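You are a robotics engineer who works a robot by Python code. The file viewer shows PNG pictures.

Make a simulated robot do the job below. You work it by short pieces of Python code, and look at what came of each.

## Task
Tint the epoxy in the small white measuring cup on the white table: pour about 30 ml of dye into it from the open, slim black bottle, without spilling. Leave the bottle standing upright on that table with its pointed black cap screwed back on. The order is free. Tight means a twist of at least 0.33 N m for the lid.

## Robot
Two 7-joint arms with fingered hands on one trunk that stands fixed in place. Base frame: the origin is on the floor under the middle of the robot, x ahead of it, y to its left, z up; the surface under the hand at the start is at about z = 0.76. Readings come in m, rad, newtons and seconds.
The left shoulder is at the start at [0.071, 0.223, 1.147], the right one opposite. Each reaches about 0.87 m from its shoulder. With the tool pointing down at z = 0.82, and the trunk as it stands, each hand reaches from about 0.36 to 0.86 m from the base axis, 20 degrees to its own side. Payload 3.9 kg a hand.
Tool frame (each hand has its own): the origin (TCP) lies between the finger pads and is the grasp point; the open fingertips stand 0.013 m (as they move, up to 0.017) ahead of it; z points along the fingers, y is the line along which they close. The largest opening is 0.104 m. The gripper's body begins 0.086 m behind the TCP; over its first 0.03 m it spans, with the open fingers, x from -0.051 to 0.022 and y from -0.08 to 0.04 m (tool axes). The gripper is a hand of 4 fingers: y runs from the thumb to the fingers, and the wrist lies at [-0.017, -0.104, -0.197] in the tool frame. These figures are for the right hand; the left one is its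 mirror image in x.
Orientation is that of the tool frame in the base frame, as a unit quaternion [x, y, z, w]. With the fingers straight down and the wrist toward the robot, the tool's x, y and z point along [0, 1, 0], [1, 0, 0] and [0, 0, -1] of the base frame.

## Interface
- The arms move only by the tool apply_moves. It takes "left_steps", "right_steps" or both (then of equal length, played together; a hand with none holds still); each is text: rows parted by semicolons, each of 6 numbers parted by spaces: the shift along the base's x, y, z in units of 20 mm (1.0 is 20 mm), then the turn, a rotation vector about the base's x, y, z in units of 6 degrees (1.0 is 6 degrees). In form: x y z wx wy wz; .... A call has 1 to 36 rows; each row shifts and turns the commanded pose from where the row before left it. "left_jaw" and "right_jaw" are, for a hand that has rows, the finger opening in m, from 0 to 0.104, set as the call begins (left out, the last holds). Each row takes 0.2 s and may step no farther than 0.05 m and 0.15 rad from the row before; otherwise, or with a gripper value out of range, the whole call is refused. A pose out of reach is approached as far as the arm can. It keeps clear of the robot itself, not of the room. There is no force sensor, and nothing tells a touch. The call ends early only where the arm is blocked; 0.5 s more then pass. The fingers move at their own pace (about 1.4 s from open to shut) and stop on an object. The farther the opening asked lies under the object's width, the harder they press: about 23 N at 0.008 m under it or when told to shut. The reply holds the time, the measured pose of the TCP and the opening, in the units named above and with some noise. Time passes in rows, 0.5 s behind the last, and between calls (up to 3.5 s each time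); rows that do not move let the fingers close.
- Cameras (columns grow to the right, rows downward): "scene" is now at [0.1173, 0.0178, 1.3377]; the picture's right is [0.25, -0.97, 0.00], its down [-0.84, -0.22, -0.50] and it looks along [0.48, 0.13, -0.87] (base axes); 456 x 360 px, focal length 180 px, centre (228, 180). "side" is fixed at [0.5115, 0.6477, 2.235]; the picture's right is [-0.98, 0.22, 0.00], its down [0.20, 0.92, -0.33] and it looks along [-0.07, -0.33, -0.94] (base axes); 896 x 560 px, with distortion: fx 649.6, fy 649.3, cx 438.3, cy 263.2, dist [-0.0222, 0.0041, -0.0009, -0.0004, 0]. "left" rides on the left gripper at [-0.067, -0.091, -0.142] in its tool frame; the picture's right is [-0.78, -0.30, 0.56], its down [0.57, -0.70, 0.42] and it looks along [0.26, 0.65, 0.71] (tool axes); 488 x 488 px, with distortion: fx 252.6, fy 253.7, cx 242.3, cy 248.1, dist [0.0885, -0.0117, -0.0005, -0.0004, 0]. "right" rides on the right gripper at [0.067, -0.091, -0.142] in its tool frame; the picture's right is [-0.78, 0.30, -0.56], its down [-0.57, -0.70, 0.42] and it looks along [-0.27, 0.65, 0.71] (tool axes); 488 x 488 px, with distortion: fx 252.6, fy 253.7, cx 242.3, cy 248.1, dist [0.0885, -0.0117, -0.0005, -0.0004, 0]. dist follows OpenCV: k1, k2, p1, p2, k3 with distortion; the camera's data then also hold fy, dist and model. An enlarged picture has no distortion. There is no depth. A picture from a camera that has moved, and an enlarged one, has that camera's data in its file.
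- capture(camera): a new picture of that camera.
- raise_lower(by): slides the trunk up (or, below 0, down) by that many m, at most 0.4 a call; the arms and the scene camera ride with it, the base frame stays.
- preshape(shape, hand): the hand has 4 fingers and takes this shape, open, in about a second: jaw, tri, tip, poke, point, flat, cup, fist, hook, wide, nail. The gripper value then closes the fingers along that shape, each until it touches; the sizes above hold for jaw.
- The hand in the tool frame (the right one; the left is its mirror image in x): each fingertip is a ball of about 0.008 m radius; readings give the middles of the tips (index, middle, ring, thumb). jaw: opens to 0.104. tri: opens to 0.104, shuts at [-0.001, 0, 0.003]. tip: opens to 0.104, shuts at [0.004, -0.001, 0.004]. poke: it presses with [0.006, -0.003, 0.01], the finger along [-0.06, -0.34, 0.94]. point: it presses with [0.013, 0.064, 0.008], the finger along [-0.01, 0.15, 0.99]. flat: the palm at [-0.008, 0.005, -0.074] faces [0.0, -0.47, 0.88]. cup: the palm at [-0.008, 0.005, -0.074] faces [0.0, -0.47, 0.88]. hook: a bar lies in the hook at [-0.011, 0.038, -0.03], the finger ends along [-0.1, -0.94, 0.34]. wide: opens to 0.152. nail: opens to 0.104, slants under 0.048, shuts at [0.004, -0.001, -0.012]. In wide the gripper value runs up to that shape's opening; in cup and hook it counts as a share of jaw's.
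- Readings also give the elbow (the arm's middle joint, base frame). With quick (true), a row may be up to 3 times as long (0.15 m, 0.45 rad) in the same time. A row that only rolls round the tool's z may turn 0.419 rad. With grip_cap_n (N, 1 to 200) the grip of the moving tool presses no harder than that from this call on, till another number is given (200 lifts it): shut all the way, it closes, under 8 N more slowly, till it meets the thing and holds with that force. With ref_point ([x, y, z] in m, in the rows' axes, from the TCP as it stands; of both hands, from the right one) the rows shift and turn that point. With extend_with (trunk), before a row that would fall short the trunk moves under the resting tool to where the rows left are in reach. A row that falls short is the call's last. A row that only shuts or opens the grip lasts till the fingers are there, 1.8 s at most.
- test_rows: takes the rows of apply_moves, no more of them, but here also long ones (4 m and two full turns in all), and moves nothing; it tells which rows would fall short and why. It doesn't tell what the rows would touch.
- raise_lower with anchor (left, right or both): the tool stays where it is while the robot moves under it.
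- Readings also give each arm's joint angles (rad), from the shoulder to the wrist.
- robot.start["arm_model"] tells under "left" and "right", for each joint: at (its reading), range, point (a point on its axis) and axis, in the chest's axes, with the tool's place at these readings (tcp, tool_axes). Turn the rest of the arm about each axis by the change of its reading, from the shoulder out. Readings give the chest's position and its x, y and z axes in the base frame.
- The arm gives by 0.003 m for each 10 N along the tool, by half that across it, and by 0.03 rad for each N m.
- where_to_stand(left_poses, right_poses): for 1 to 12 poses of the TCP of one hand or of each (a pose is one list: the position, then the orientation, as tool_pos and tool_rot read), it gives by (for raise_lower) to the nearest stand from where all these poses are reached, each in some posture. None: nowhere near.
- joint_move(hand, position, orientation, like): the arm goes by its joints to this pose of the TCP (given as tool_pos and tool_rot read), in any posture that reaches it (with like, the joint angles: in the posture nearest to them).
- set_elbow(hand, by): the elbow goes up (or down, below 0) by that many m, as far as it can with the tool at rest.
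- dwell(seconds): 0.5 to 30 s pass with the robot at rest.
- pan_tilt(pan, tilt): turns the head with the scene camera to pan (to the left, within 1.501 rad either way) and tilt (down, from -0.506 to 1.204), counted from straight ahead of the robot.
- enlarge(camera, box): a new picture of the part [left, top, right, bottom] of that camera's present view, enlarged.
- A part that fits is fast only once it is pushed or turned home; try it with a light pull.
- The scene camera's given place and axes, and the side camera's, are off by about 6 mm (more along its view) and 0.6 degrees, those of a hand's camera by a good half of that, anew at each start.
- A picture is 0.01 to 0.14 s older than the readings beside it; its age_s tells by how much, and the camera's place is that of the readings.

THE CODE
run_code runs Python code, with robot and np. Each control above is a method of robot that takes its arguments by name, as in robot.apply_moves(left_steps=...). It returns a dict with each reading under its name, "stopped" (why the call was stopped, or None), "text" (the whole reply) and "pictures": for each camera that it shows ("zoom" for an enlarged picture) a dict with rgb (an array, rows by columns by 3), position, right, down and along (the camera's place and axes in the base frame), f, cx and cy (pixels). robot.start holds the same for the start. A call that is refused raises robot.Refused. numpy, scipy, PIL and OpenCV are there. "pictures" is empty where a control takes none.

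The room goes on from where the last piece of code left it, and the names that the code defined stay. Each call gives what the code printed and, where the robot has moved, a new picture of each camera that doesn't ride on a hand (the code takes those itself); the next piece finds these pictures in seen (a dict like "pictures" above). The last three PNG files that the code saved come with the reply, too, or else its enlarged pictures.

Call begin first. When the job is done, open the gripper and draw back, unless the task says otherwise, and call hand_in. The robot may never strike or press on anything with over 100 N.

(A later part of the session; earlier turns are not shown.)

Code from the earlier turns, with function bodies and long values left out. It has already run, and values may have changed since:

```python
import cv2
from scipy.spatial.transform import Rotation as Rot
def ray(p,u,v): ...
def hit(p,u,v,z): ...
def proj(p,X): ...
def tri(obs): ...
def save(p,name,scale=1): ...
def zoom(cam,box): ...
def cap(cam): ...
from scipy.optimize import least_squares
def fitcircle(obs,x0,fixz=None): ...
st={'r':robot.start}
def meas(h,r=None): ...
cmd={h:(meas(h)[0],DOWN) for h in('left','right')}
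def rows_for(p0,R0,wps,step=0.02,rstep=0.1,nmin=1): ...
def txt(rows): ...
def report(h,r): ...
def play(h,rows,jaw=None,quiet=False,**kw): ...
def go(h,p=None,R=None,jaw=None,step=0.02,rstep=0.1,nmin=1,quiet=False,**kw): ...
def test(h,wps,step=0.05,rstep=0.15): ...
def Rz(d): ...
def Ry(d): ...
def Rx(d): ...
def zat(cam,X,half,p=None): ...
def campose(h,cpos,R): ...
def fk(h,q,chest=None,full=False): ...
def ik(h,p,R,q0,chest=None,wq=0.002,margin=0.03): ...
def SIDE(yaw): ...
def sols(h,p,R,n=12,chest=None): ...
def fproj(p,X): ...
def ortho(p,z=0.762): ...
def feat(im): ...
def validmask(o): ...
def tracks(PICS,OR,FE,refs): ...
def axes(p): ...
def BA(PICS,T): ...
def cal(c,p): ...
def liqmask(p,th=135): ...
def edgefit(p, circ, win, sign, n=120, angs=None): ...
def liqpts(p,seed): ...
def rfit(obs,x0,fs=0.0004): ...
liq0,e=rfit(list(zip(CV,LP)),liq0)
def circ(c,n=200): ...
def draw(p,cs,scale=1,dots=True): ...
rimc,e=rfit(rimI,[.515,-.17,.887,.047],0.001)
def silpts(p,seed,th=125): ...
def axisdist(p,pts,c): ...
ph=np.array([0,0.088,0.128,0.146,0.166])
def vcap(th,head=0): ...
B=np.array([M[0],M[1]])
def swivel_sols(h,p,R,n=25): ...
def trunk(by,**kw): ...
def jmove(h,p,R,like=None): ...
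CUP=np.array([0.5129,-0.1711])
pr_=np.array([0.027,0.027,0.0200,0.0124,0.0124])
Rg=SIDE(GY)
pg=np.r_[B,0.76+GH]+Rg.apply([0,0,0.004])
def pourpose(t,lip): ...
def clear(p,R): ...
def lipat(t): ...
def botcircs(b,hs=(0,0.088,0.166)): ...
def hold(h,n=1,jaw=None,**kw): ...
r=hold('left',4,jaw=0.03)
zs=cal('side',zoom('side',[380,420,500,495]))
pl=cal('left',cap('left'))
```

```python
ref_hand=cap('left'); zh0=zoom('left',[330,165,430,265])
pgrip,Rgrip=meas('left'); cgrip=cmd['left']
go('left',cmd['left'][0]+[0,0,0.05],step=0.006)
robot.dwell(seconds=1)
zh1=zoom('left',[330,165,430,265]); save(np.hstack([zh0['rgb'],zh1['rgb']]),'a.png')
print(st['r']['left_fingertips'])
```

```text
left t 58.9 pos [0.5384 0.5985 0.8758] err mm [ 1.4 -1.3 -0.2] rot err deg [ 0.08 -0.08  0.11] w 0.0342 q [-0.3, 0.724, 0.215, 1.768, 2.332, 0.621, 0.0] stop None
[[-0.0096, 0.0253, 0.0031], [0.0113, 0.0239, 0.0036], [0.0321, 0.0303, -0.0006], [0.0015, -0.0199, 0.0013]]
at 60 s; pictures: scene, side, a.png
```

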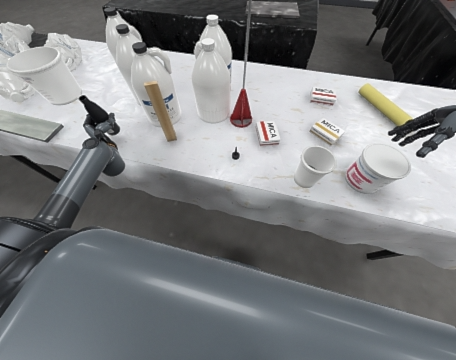

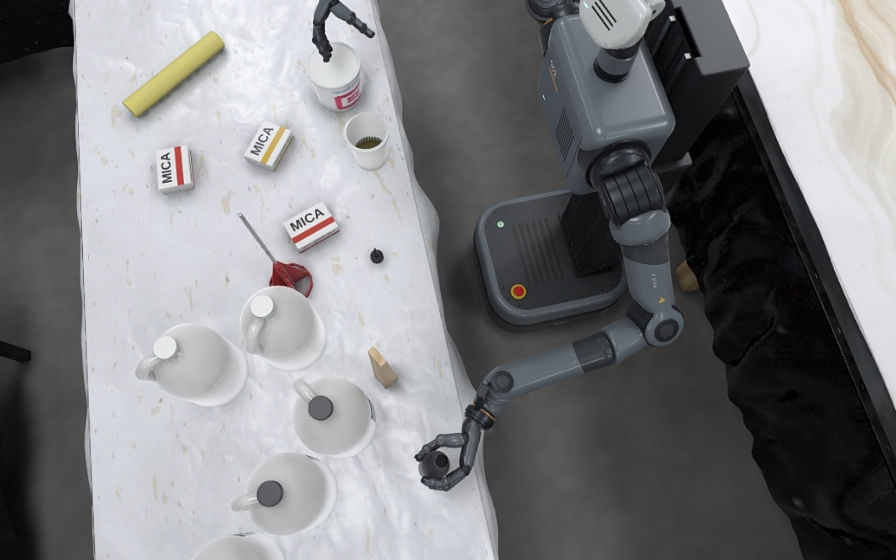

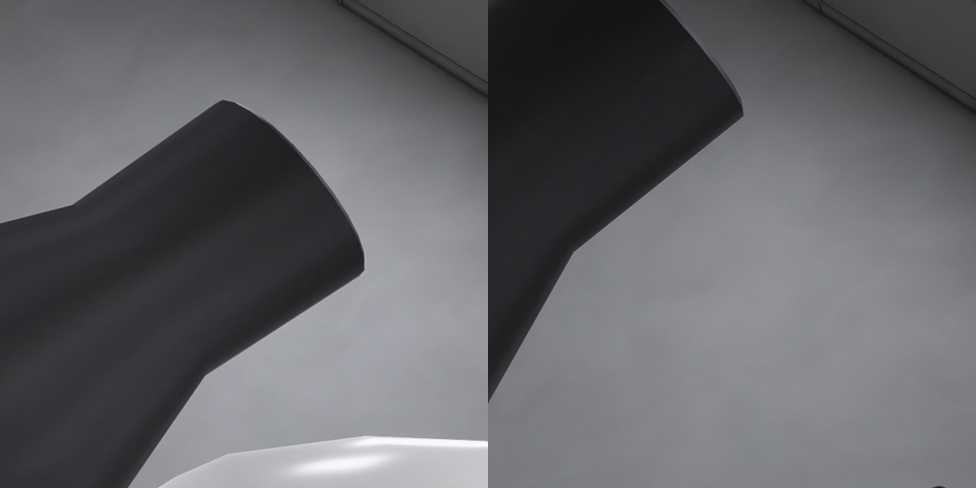

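```python
r=robot.dwell(seconds=1); st['r']=r; report('left',r); print(r['left_fingertips'])
zs=cal('side',zoom('side',[380,420,500,495])); save(zs,'b.png')
pl=cal('left',cap('left'));save(pl,'a.png',2)
zc=cal('scene',zoom('scene',[60,85,136,145])); save(zc,'c.png',2)
```

```text
left t 60.9 pos [0.5384 0.5984 0.8755] err mm [ 1.4 -1.4 -0.5] rot err deg [-0.08 -0.08  0.11] w 0.0339 q [-0.3, 0.723, 0.215, 1.768, 2.33, 0.62, 0.0] stop None
[[-0.0096, 0.0253, 0.0031], [0.0113, 0.0239, 0.0036], [0.0321, 0.0303, -0.0006], [0.001, -0.0198, 0.002]]
at 61 s; pictures: scene, side, b.png, a.png, c.png
```

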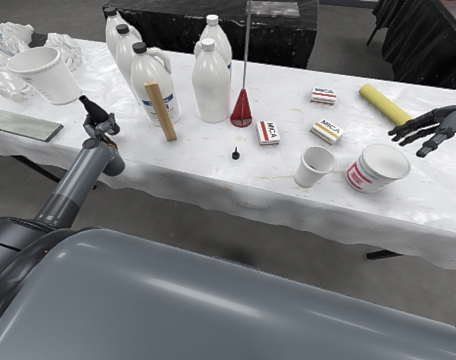

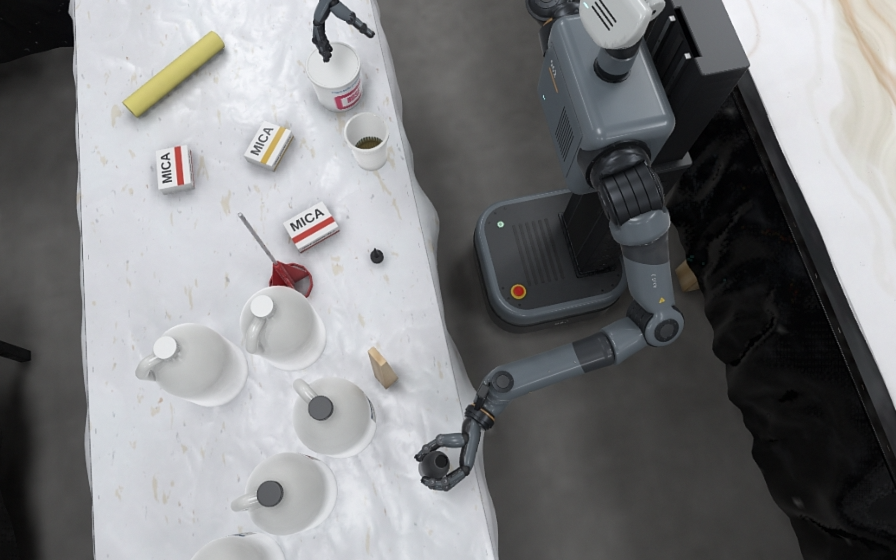

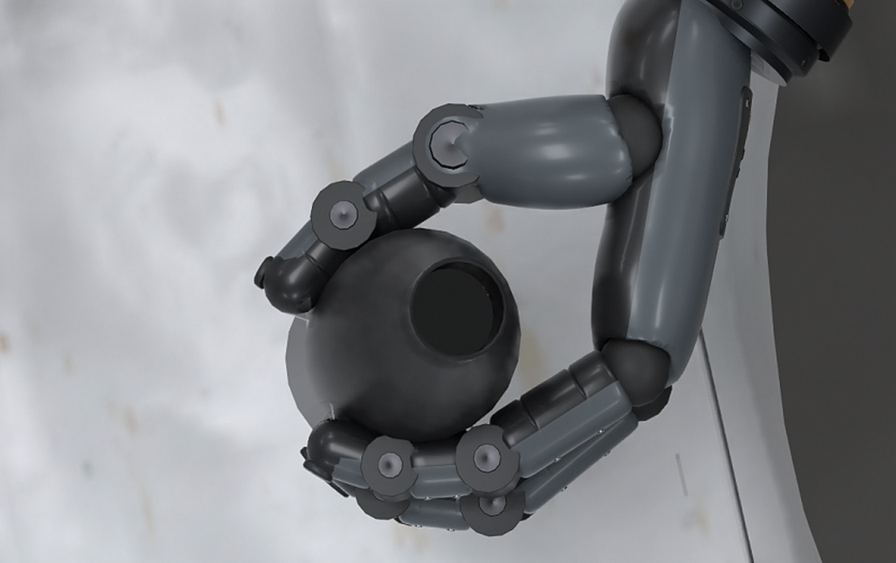

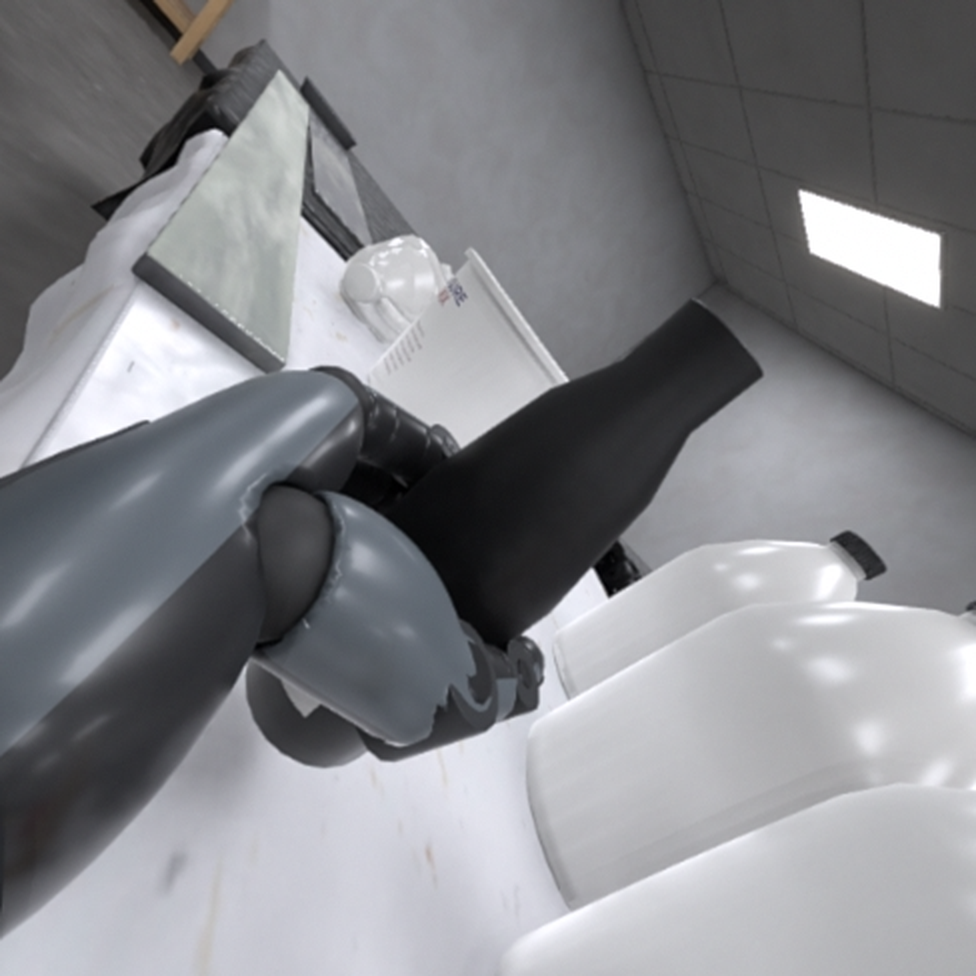

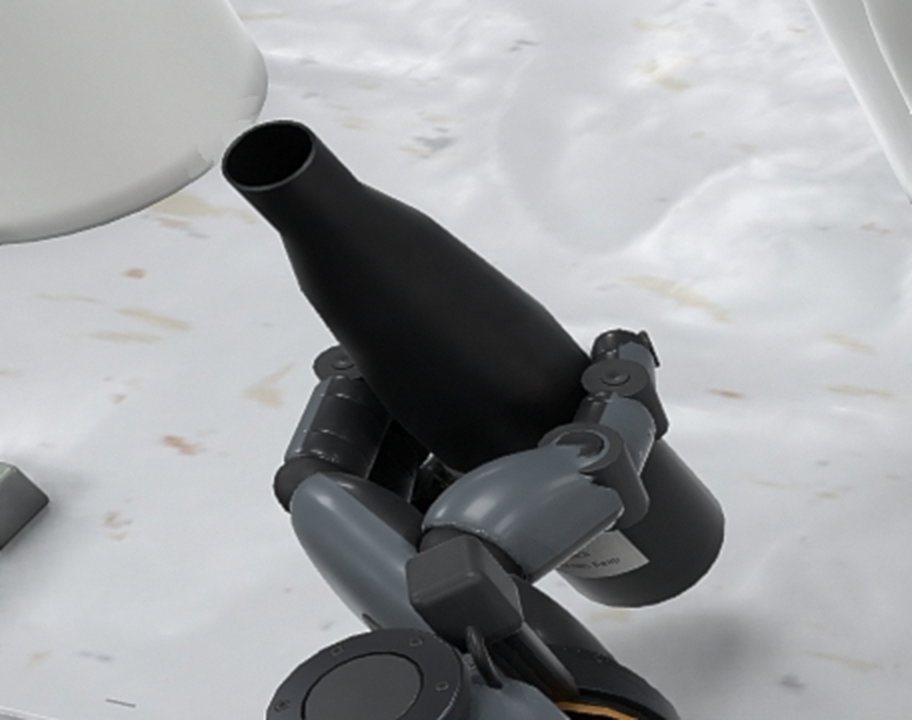

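```python
for j in (0.022,0.012):
    r=hold('left',5,jaw=j); print(r['left_fingertips'])
r=robot.dwell(seconds=1.5); st['r']=r; report('left',r); print(r['left_fingertips'])
zs=cal('side',zoom('side',[380,420,500,495])); save(zs,'b.png')
pl=cal('left',cap('left'));save(pl,'a.png',2)
zc=cal('scene',zoom('scene',[60,85,136,145])); save(zc,'c.png',2)
```

```text
left t 62.0 pos [0.5384 0.5983 0.8755] err mm [ 1.4 -1.5 -0.5] rot err deg [-0.08 -0.08  0.11] w 0.0331 q [-0.3, 0.723, 0.215, 1.768, 2.33, 0.62, 0.002] stop None
[[-0.0094, 0.0231, 0.0028], [0.012, 0.0236, 0.0041], [0.0316, 0.0279, 0.0], [0.0022, -0.018, 0.0013]]
left t 63.2 pos [0.5384 0.5983 0.8755] err mm [ 1.4 -1.5 -0.5] rot err deg [-0.08 -0.08  0.11] w 0.0332 q [-0.3, 0.723, 0.215, 1.768, 2.33, 0.62, 0.002] stop None
[[-0.0086, 0.024, 0.0028], [0.012, 0.0236, 0.0041], [0.0316, 0.0279, 0.0], [0.0009, -0.0177, 0.0012]]
left t 64.7 pos [0.5384 0.5983 0.8755] err mm [ 1.4 -1.5 -0.5] rot err deg [-0.08 -0.08  0.11] w 0.0332 q [-0.3, 0.723, 0.215, 1.768, 2.33, 0.62, 0.002] stop None
[[-0.0086, 0.024, 0.0028], [0.012, 0.0236, 0.0041], [0.0316, 0.0279, 0.0], [0.0009, -0.0177, 0.0012]]
at 65 s; pictures: scene, side, b.png, a.png, c.png
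```

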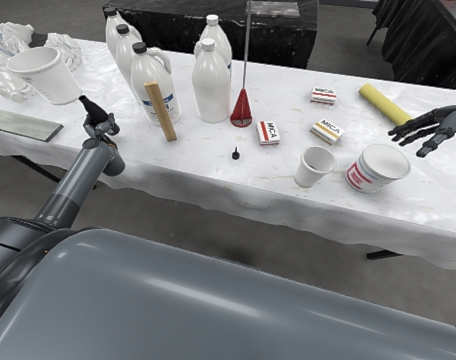

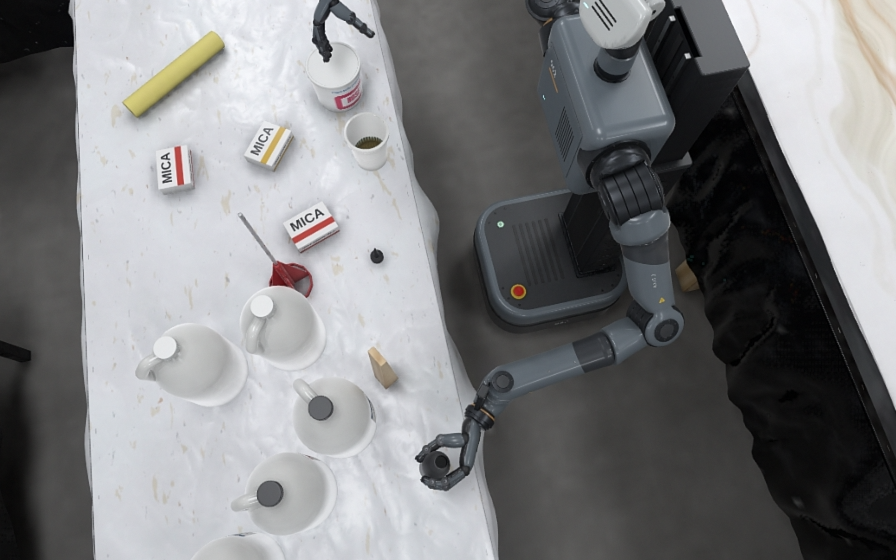

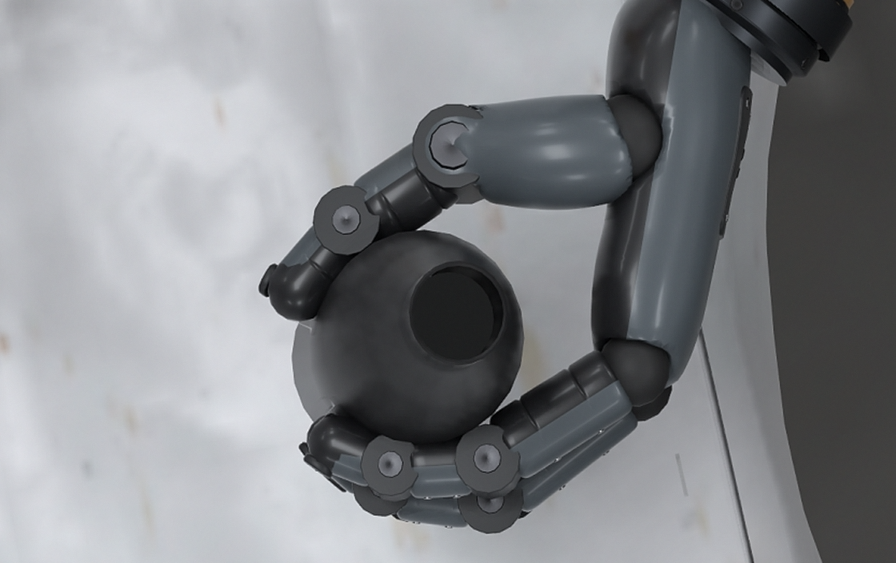

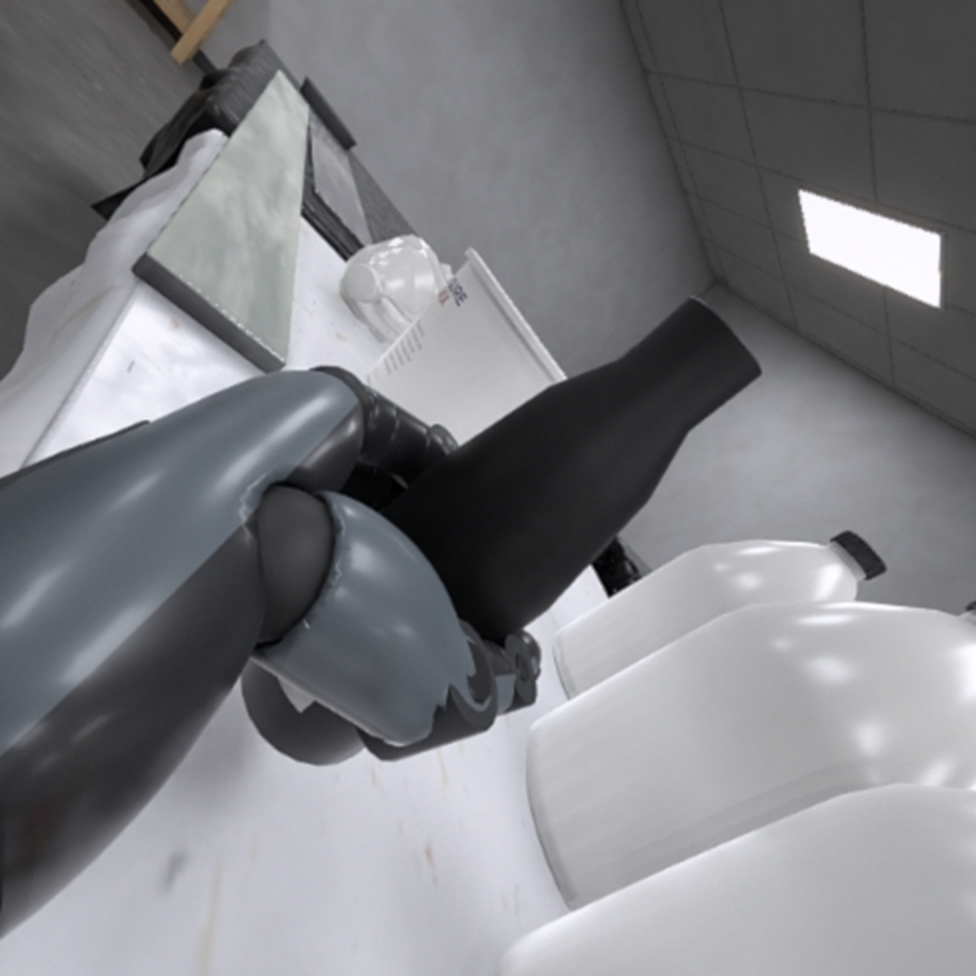

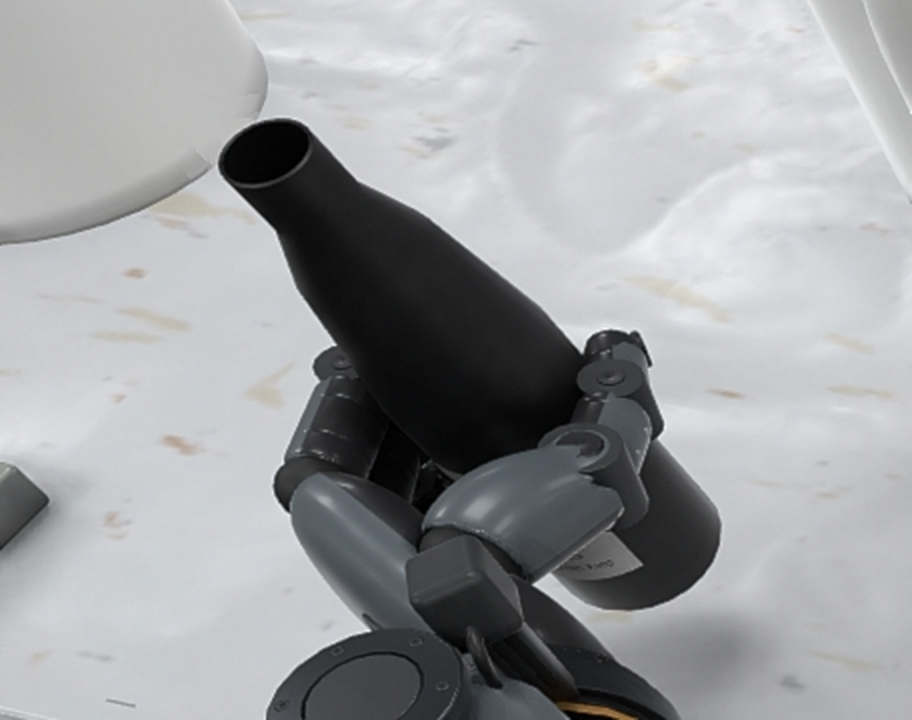

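```python
def axis_from(x): 
    a=np.array([x[3],x[4],1.]); return a/np.linalg.norm(a)
def ring_res(p,pts,c,a,r):
    # pixel-ish distance (m) between rays and a 3D circle
    e1=np.cross(a,[0.3,0.9,0.1]);e1/=np.linalg.norm(e1);e2=np.cross(a,e1); t=np.linspace(0,2*np.pi,720)
    X=c+r*(np.outer(np.cos(t),e1)+np.outer(np.sin(t),e2)); out=[]
    for u,v in pts:
        o,d=ray(p,u,v); out.append(np.min(np.linalg.norm(np.cross(X-o,d),axis=1)))
    return out
def sil_res(p,pts,b,a,hs,rs):
    out=[]
    for u,v in pts:
        o,d=ray(p,u,v); C=b+np.outer(hs,a); t=((C-o)@a)/(d@a); P=o+np.outer(t,d)
        rr=np.linalg.norm(P-C,axis=1)-rs; k=np.argmin(rr)
        n=(P[k]-C[k]); n/=np.linalg.norm(n); out.append(rr[k]*abs(d@a)/np.sqrt((d@a)**2+(d@n)**2))
    return out
h2=lambda L_:np.array(L_)/2
data=[(zc,h2([(219,161),(278,118),(312,140),(255,188)]),h2([(277,230),(358,181),(304,291),(432,216),(540,305),(388,415),(700,475),(720,520),(690,585),(630,609),(580,595)])),
      (zs,[(409,313),(457,263),(505,312),(457,363)],[(522,335),(420,231),(293,365)]),
      (pl,h2([(692,297),(761,372)]),h2([(620,359),(688,431),(545,388),(650,503),(465,445),(548,612),(242,690),(270,745),(320,765)]))]
def res(x):
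    b=x[:3];a=axis_from(x);H,rn,rb,rs_=x[5:9]; hs=np.linspace(0,H,700); rs=np.interp(hs/H*0.166,ph,[rb,rb,rs_,rn,rn]); o=[]
    for p,m,s in data: o+=ring_res(p,m,b+a*H,a,rn)+sil_res(p,s,b,a,hs,rs)
    return o
s=least_squares(res,[0.53,0.6,0.81,-0.1,0,0.167,0.0124,0.027,0.02],diff_step=None,x_scale=[.001]*3+[.01]*2+[.001]*4); print(s.x,np.std(s.fun))
BH=s.x[5]; a_w=axis_from(s.x); b_w=s.x[:3]; pm,Rm_=meas('left')
bb_t=Rm_.inv().apply(b_w-pm); ax_t=Rm_.inv().apply(a_w); print('base in tool',bb_t,'axis',ax_t,'tilt',np.degrees(np.arccos(a_w[2])),'H',BH)
def bring(b,a,h,r,n=60):
    e1=np.cross(a,[0.3,0.9,0.1]);e1/=np.linalg.norm(e1);e2=np.cross(a,e1); t=np.linspace(0,2*np.pi,n)
    return b+a*h+r*(np.outer(np.cos(t),e1)+np.outer(np.sin(t),e2))
def botrings(b,a): return [bring(b,a,0,.027),bring(b,a,.088,.027),bring(b,a,BH,.0124)]
save(draw(pl,botrings(b_w,a_w),2),'a.png'); save(draw(zc,botrings(b_w,a_w),2),'c.png')
```

```text
[ 0.5234  0.6029  0.8081 -0.1397 -0.0247  0.1652  0.0122  0.0268  0.0202] 0.0008189220972736084
base in tool [ 0.0674  0.006  -0.0146] axis [-0.9903 -0.0135 -0.1386] tilt 8.071799373172993 H 0.16521124758020117
at 65 s; pictures: a.png, c.png
```

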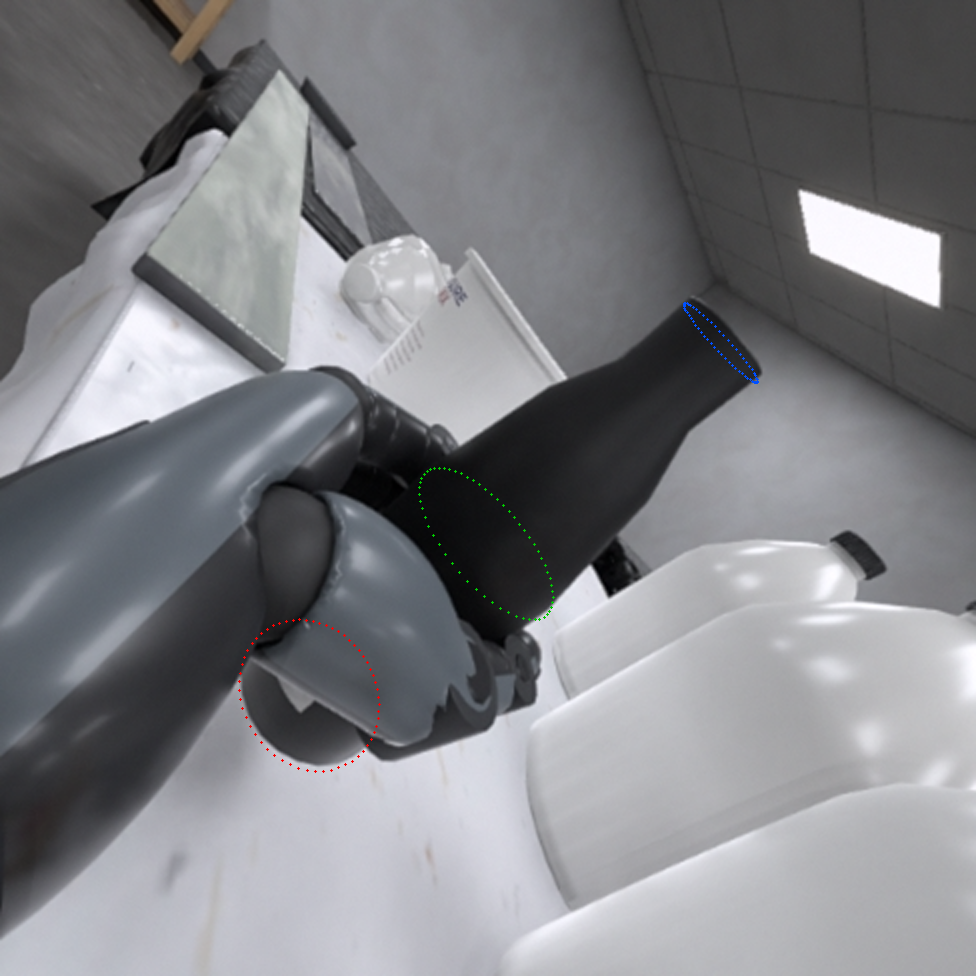

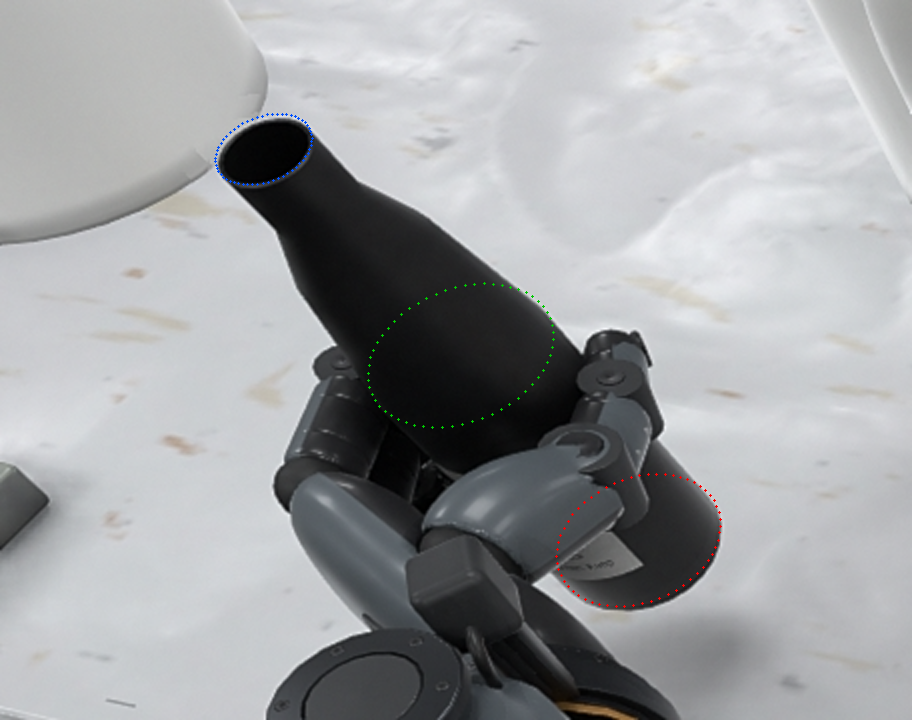

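```python
def align(a,b):
    v=np.cross(a,b); return Rot.from_rotvec(v/np.linalg.norm(v)*np.arccos(np.clip(a@b,-1,1)))
def UP(yaw):
    R=SIDE(yaw); return align(R.apply(ax_t),np.array([0,0,1.]))*R
PY=-40; R0p=UP(PY); AXP=R0p.apply([0,0.6,0.8]); AXP[2]=0; AXP/=np.linalg.norm(AXP); DP=np.cross(AXP,[0,0,1.])
def lipat(t):
    off=np.interp(t,[0,30,50,65,78],[0.15,0.075,0.022,0.008,0.005]); z=np.interp(t,[0,30,50,65,78,90],[1.02,1.01,0.99,0.95,0.922,0.912])
    return np.r_[CUP-DP[:2]*off,z]
for t in (0,15,30,40,50,60,65,70,75,80,85,90):
    p,R=pourpose(t,lipat(t)); print(t,p,clear(p,R))
zh0=zoom('left',[270,130,400,260])
carry=[(np.array([0.535,0.6,0.89]),UP(5)),(np.array([0.465,0.56,0.90]),UP(0)),(np.array([0.46,0.35,0.91]),UP(-20)),(np.array([0.49,0.17,0.92]),UP(-35)),pourpose(0,lipat(0))]
t=test('left',carry+[pourpose(t,lipat(t)) for t in (30,50,65,80,90)])
if 'every row' in t['text']:
    play('left',rows_for(*cmd['left'],carry[:3],step=0.012,rstep=0.04))
```

```text
0 [ 0.536  -0.0281  0.9188] (np.float64(0.0814), np.float64(0.0302))
15 [ 0.5354 -0.0392  0.9157] (np.float64(0.0758), np.float64(0.0223))
30 [ 0.5348 -0.0517  0.9193] (np.float64(0.0665), np.float64(0.012))
40 [ 0.5342 -0.0631  0.9186] (np.float64(0.0557), np.float64(0.0008))
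50 [ 0.5336 -0.0764  0.9203] (np.float64(0.0459), np.float64(0.0))
60 [ 0.5337 -0.0747  0.9075] (np.float64(0.0334), np.float64(0.0013))
65 [ 0.5336 -0.0749  0.9017] (np.float64(0.0267), np.float64(0.0066))
70 [ 0.5338 -0.0722  0.8989] (np.float64(0.0233), np.float64(0.0126))
75 [ 0.5339 -0.0702  0.8964] (np.float64(0.0189), np.float64(0.0172))
80 [ 0.534  -0.0684  0.8968] (np.float64(0.0164), np.float64(0.0205))
85 [ 0.5341 -0.0668  0.9013] (np.float64(0.0174), np.float64(0.0234))
90 [ 0.5341 -0.0658  0.9059] (np.float64(0.018), np.float64(0.026))
every row is in reach
left fingertips at the last pose, as now bent (base frame): [[0.551, -0.075, 0.923], [0.55, -0.055, 0.923], [0.549, -0.034, 0.931], [0.524, -0.064, 0.891]]
left t 70.9 pos [0.4609 0.3487 0.9104] err mm [ 0.9 -1.3  0.4] rot err deg [-0.08 -0.18  0.01] w 0.0324 q [-0.721, 0.834, 0.119, 2.445, 2.527, 0.66, -0.227] stop None
at 71 s; pictures: scene, side, 118_zoom.png
```

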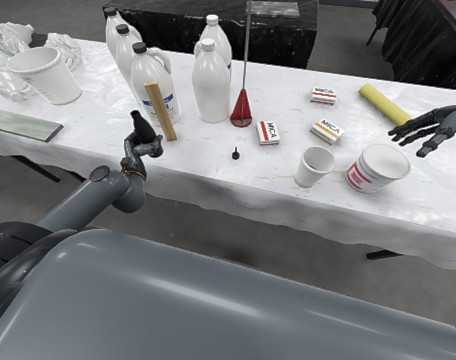

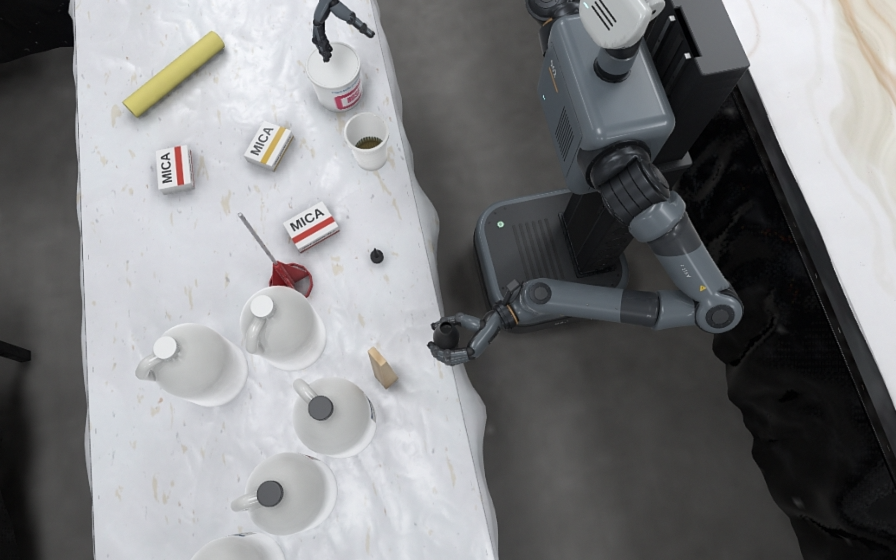

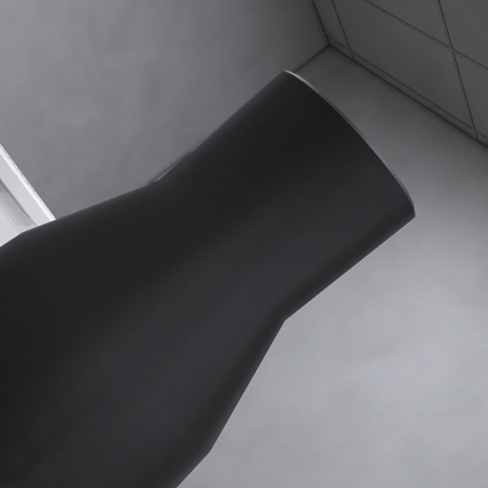

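```python
def lipat(t):
    off=np.interp(t,[0,30,50,65,76],[0.17,0.10,0.045,0.016,0.005]); z=np.interp(t,[0,30,50,65,78,90],[1.03,1.02,1.0,0.96,0.922,0.912])
    return np.r_[CUP-DP[:2]*off,z]
print([(t,)+tuple(float(c) for c in clear(*pourpose(t,lipat(t)))) for t in range(0,91,5)])
play('left',rows_for(*cmd['left'],[carry[3],pourpose(0,lipat(0))],step=0.012,rstep=0.04))
robot.dwell(seconds=1)
def rcup(z): return 0.0409+(z-0.7926)*0.078
SBOX=[320,105,415,175]
pr0=cal('right',cap('right')); u,v=proj(pr0,[*CUP,0.865])[0]; RBOX=[int(u-52),int(v-52),int(u+52),int(v+52)]
def level(p,angs,z0=0.785,z1=0.815):
    g=cv2.GaussianBlur(np.asarray(p['rgb']).astype(np.float32).mean(2),(0,0),0.7); zz=np.arange(z1,z0,-0.00005); out=[]
    for a in np.radians(angs):
        X=np.stack([CUP[0]+rcup(zz)*np.cos(a),CUP[1]+rcup(zz)*np.sin(a),zz],1); u,v=fproj(p,X)
        pr=cv2.remap(g,(u-.5).astype(np.float32)[None],(v-.5).astype(np.float32)[None],cv2.INTER_LINEAR)[0]
        w=np.median(pr[:60])
        if w<110 or pr[:60].min()<0.85*w: out.append(np.nan); continue
        k=np.argmax(pr<0.8*w)
        if k==0: out.append(np.nan); continue
        lo=pr[k:k+30].min(); wv=np.median(pr[max(0,k-70):k-30])
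        if lo>0.55*wv: out.append(np.nan); continue
        k=np.argmax(pr<(wv+lo)/2); out.append(zz[k])
    return np.array(out)
ANG={'side':np.arange(-150,-29,1.),'right':np.arange(25,156,1.)}
refs={'side':[cal('side',zoom('side',SBOX)) for i in range(3)],'right':[cal('right',zoom('right',RBOX)) for i in range(3)]}
L0={}
for c in refs:
    ls=np.array([level(p,ANG[c]) for p in refs[c]]); L0[c]=np.nanmean(ls,0); print(c,np.nanmedian(ls,1),np.isfinite(ls).sum(1),np.round(L0[c][np.isfinite(L0[c])][::4]*1000,1))
zh1=zoom('left',[270,130,400,260]); save(np.hstack([zh0['rgb'],zh1['rgb']]),'a.png')
save(draw(refs['right'][0],[liq0,rimc],2),'b.png')
```

```text
[(0, 0.1014, 0.0506), (5, 0.1019, 0.0501), (10, 0.1014, 0.0486), (15, 0.1001, 0.0465), (20, 0.0982, 0.0439), (25, 0.0958, 0.0409), (30, 0.0932, 0.0378), (35, 0.0869, 0.031), (40, 0.0805, 0.0242), (45, 0.0742, 0.0178), (50, 0.0684, 0.0119), (55, 0.0588, 0.0048), (60, 0.0493, 0.0086), (65, 0.0395, 0.0105), (70, 0.0307, 0.0149), (75, 0.0211, 0.017), (80, 0.0164, 0.0205), (85, 0.0174, 0.0234), (90, 0.018, 0.026)]
left t 77.7 pos [ 0.5357 -0.0085  0.9292] err mm [-1.3 -0.3  0.4] rot err deg [0.01 0.11 0.23] w 0.0328 q [0.044, 0.372, -0.665, 2.231, 2.424, 0.962, -0.714] stop None
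code34:28: RuntimeWarning: Mean of empty slice
  ls=np.array([level(p,ANG[c]) for p in refs[c]]); L0[c]=np.nanmean(ls,0); print(c,np.nanmedian(ls,1),np.isfinite(ls).sum(1),np.round(L0[c][np.isfinite(L0[c])][::4]*1000,1))
side [0.7919 0.7919 0.7919] [70 70 70] [792.7 792.1 792.4 792.3 792.2 792.1 792.2 792.2 791.9 791.9 791.9 791.8
 791.8 791.8 791.8 791.8 791.8 791.8]
right [0.7939 0.7939 0.7939] [80 80 80] [796.2 795.5 795.2 794.9 795.2 795.  794.8 794.5 794.3 794.  793.9 793.6
 793.4 793.2 792.5 792.7 792.2 791.8 791.5 790.9]
at 79 s; pictures: scene, side, a.png, b.png
```

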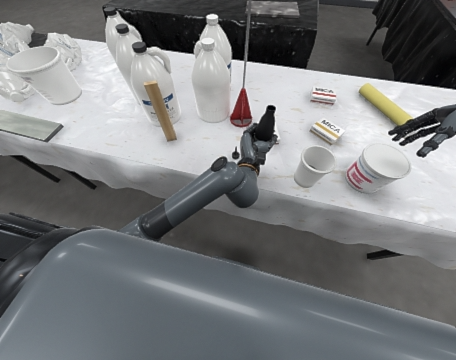

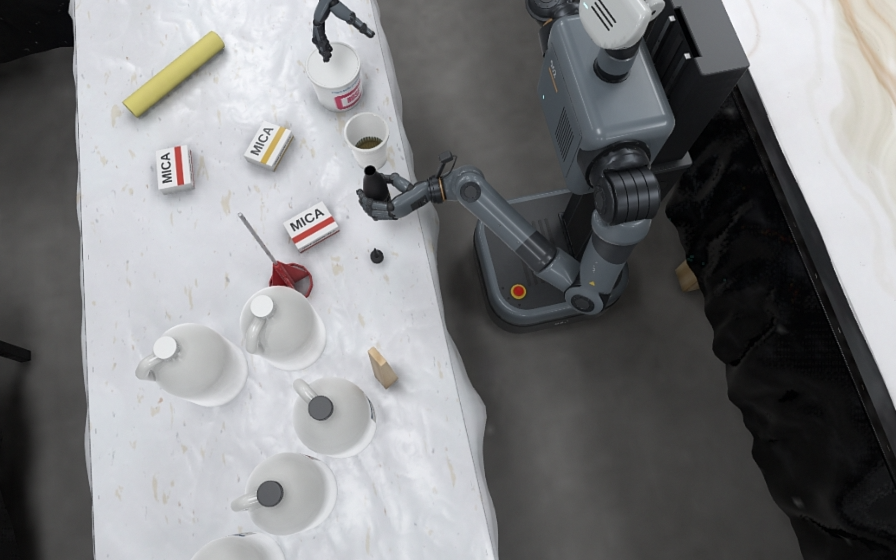

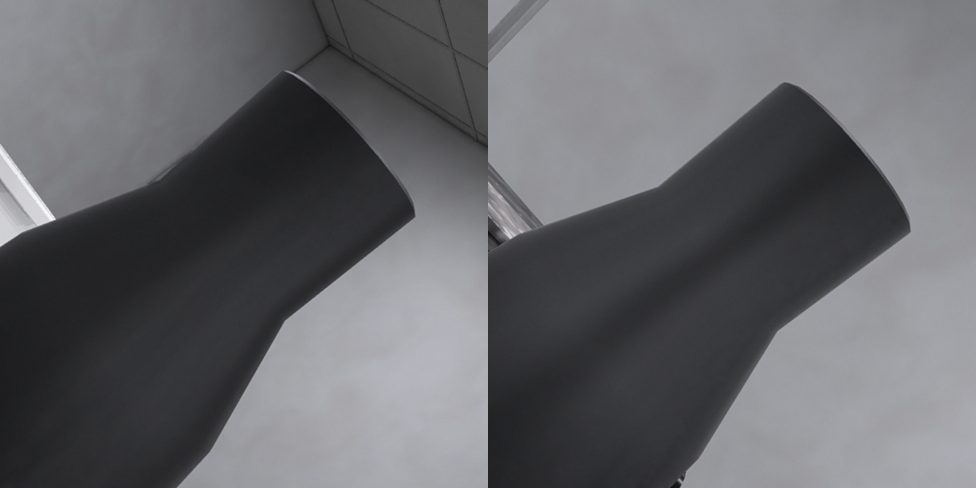

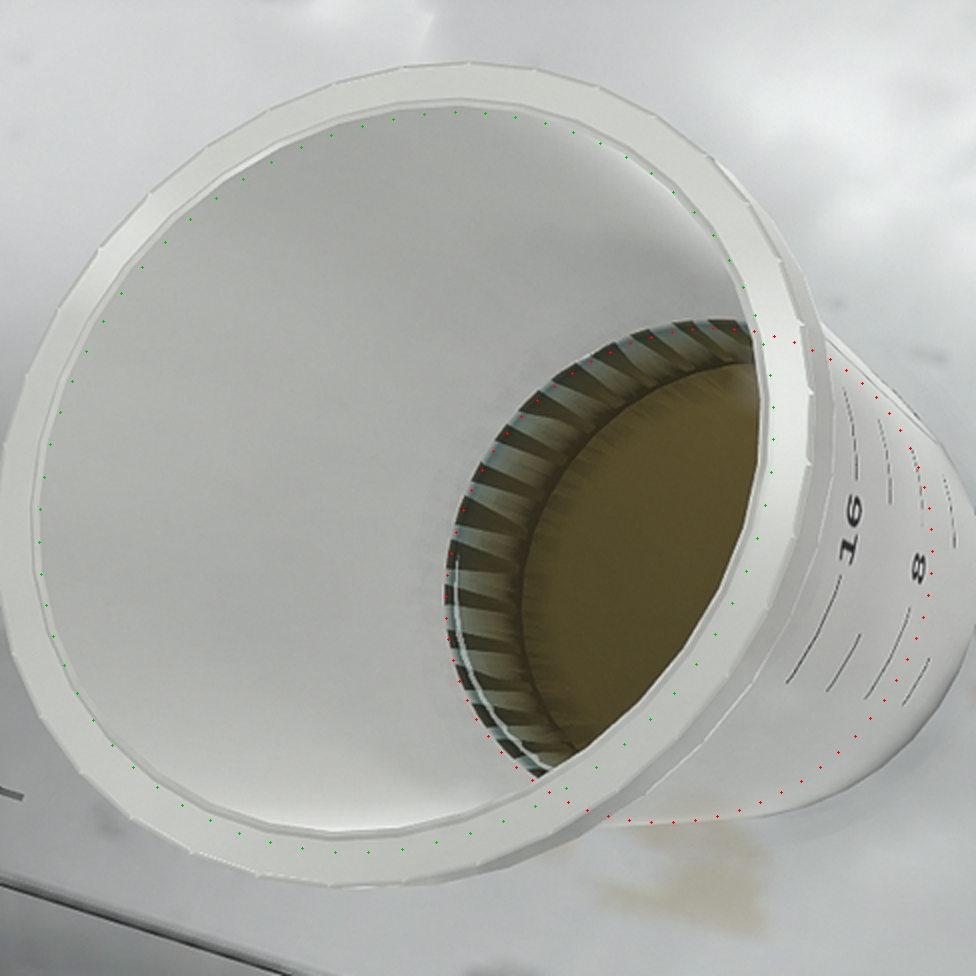

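```python
tilt={'t':0}
def tilt_to(t1,dt=2.0,quiet=False):
    t0=tilt['t']; n=max(1,int(np.ceil(abs(t1-t0)/dt-1e-9)))
    r=play('left',rows_for(*cmd['left'],[pourpose(t,lipat(t)) for t in np.linspace(t0,t1,n+1)[1:]],step=0.045,rstep=0.14),quiet=quiet); tilt['t']=t1; return r
last={}
def vol(c):
    p=zoom(c,SBOX if c=='side' else RBOX); q=dict(refs[c][0]); q['rgb']=p['rgb']; last[c]=q
    d=level(q,ANG[c])-L0[c]; ok=np.isfinite(d)
    if ok.sum()<6: return np.nan,int(ok.sum())
    dz=np.median(d[ok]); return round(float(np.pi*rcup(0.7926+dz/2)**2*dz*1e6),1),int(ok.sum())
def curb():
    p,R=meas('left'); return p+R.apply(bb_t),R.apply(ax_t)
tilt_to(45); print(vol('side'),vol('right'))
tilt_to(60); print(vol('side'),vol('right'))
zh1=zoom('left',[270,130,400,260]); save(np.hstack([zh0['rgb'],zh1['rgb']]),'a.png')
pr=cal('right',zoom('right',[0,150,220,370])); save(draw(pr,botrings(*curb()),2),'b.png'); save(draw(last['side'],botrings(*curb())),'c.png')
```

```text
left t 83.5 pos [ 0.5334 -0.0446  0.931 ] err mm [-1.7  1.4  1.8] rot err deg [-0.17 -0.05 -0.01] w 0.032 q [0.281, 0.351, -0.848, 2.187, 2.328, 1.267, -1.389] stop None
(0.0, 46) (0.8, 77)
left t 85.6 pos [ 0.5335 -0.0618  0.9191] err mm [-0.8 -0.   1.6] rot err deg [-0.05 -0.2   0.13] w 0.032 q [0.356, 0.312, -0.932, 2.114, 2.26, 1.339, -1.581] stop None
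(0.0, 41) (1.3, 78)
at 86 s; pictures: scene, side, a.png, b.png, c.png
```

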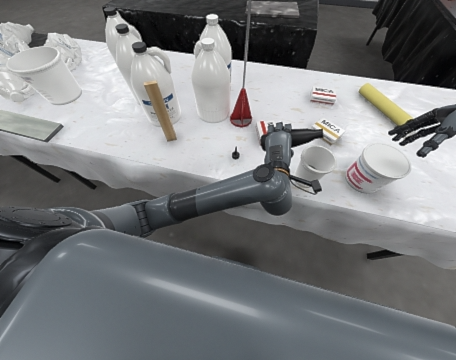

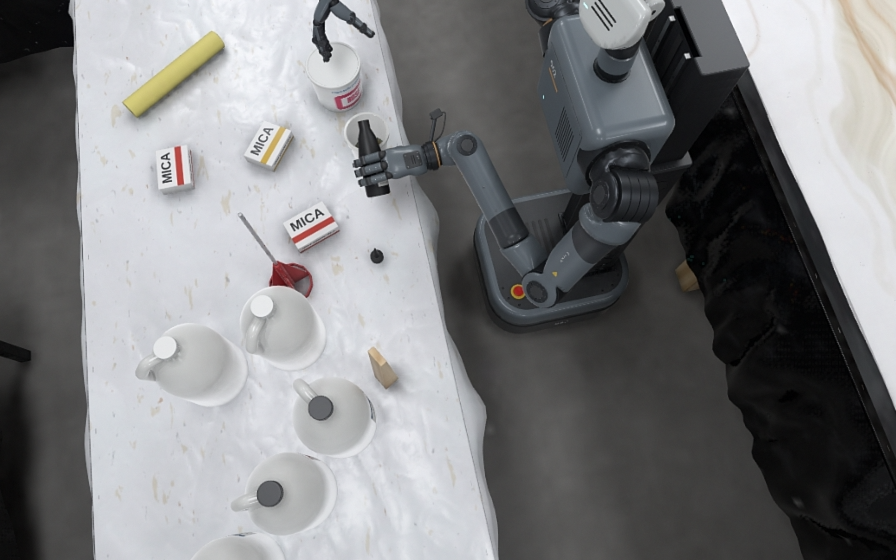

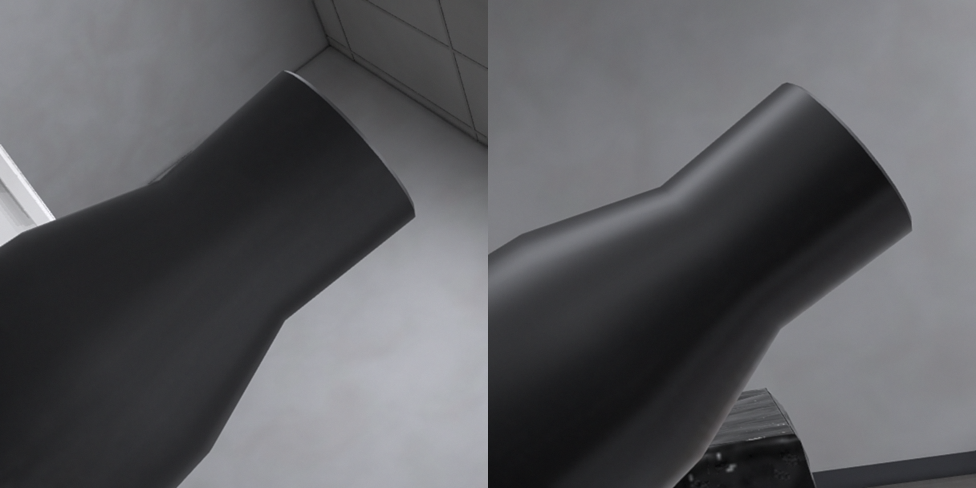

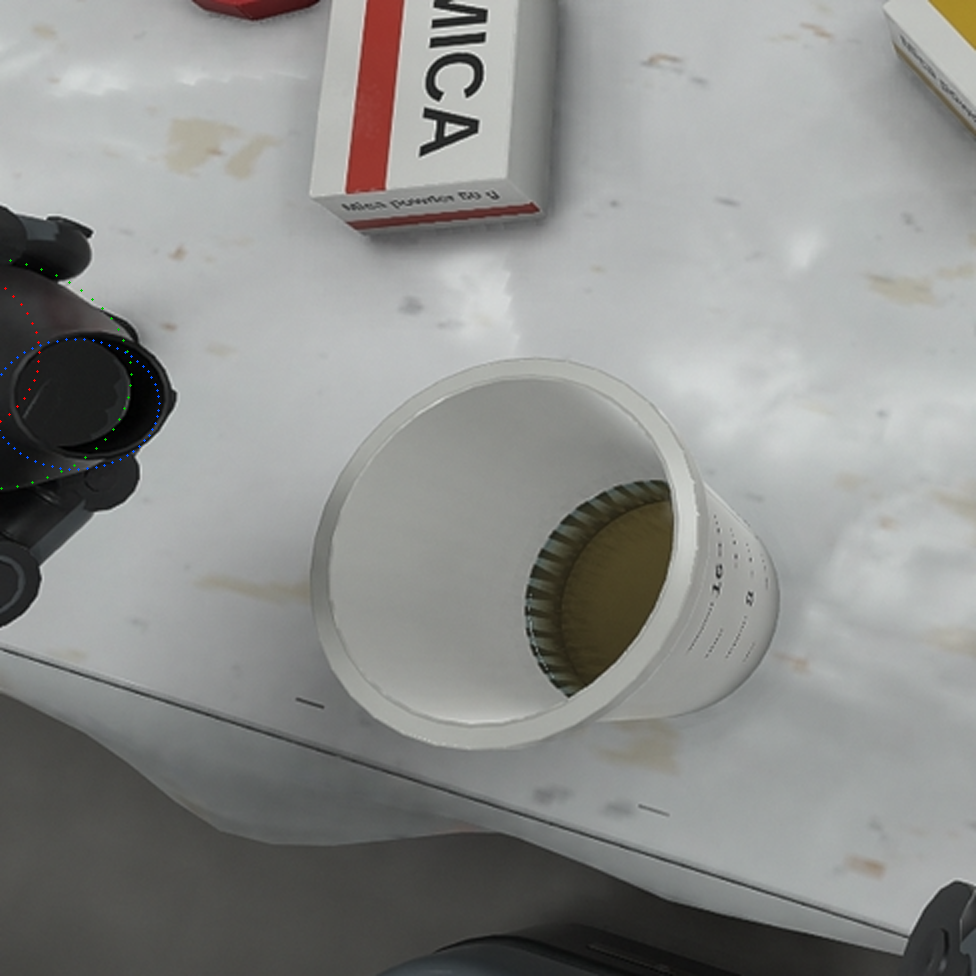

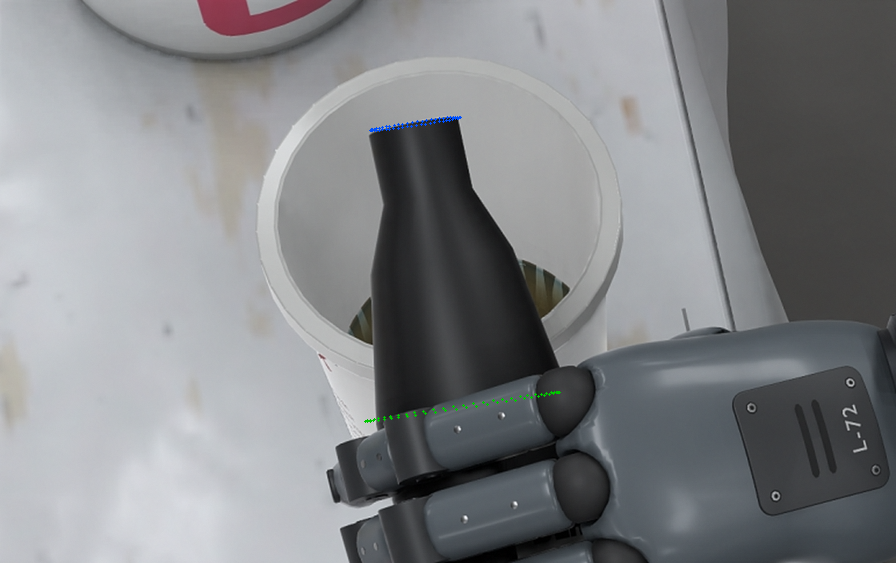

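```python
def look(tag=''):
    b,a=curb(); pr=cal('right',cap('right')); u,v=proj(pr,b+a*BH)[0]; u=max(u,41)
    z=zoom('right',[u-41,v-41,u+41,v+41]); im=(255*(np.asarray(z['rgb'])/255.)**0.5)
    zl=zoom('left',[300,170,488,358])
    return np.hstack([im,zl['rgb'],last['right']['rgb']])
tilt_to(68,1); print(vol('side'),vol('right')); i1=look()
tilt_to(73,0.7); print(vol('side'),vol('right')); i2=look()
save(np.vstack([i1,i2]),'a.png'); save(draw(last['side'],botrings(*curb())),'c.png')
```

```text
left t 87.4 pos [ 0.5337 -0.0662  0.9081] err mm [-0.3  1.3  0.4] rot err deg [-0.01  0.04  0.03] w 0.032 q [0.389, 0.297, -0.969, 2.07, 2.238, 1.367, -1.684] stop None
(0.0, 39) (2.1, 77)
left t 89.3 pos [ 0.5332 -0.0689  0.9017] err mm [-0.7  0.1  0.5] rot err deg [-0.21  0.13  0.09] w 0.0322 q [0.405, 0.293, -0.993, 2.047, 2.222, 1.377, -1.738] stop None
(0.0, 42) (0.5, 78)
at 90 s; pictures: scene, side, a.png, c.png
```

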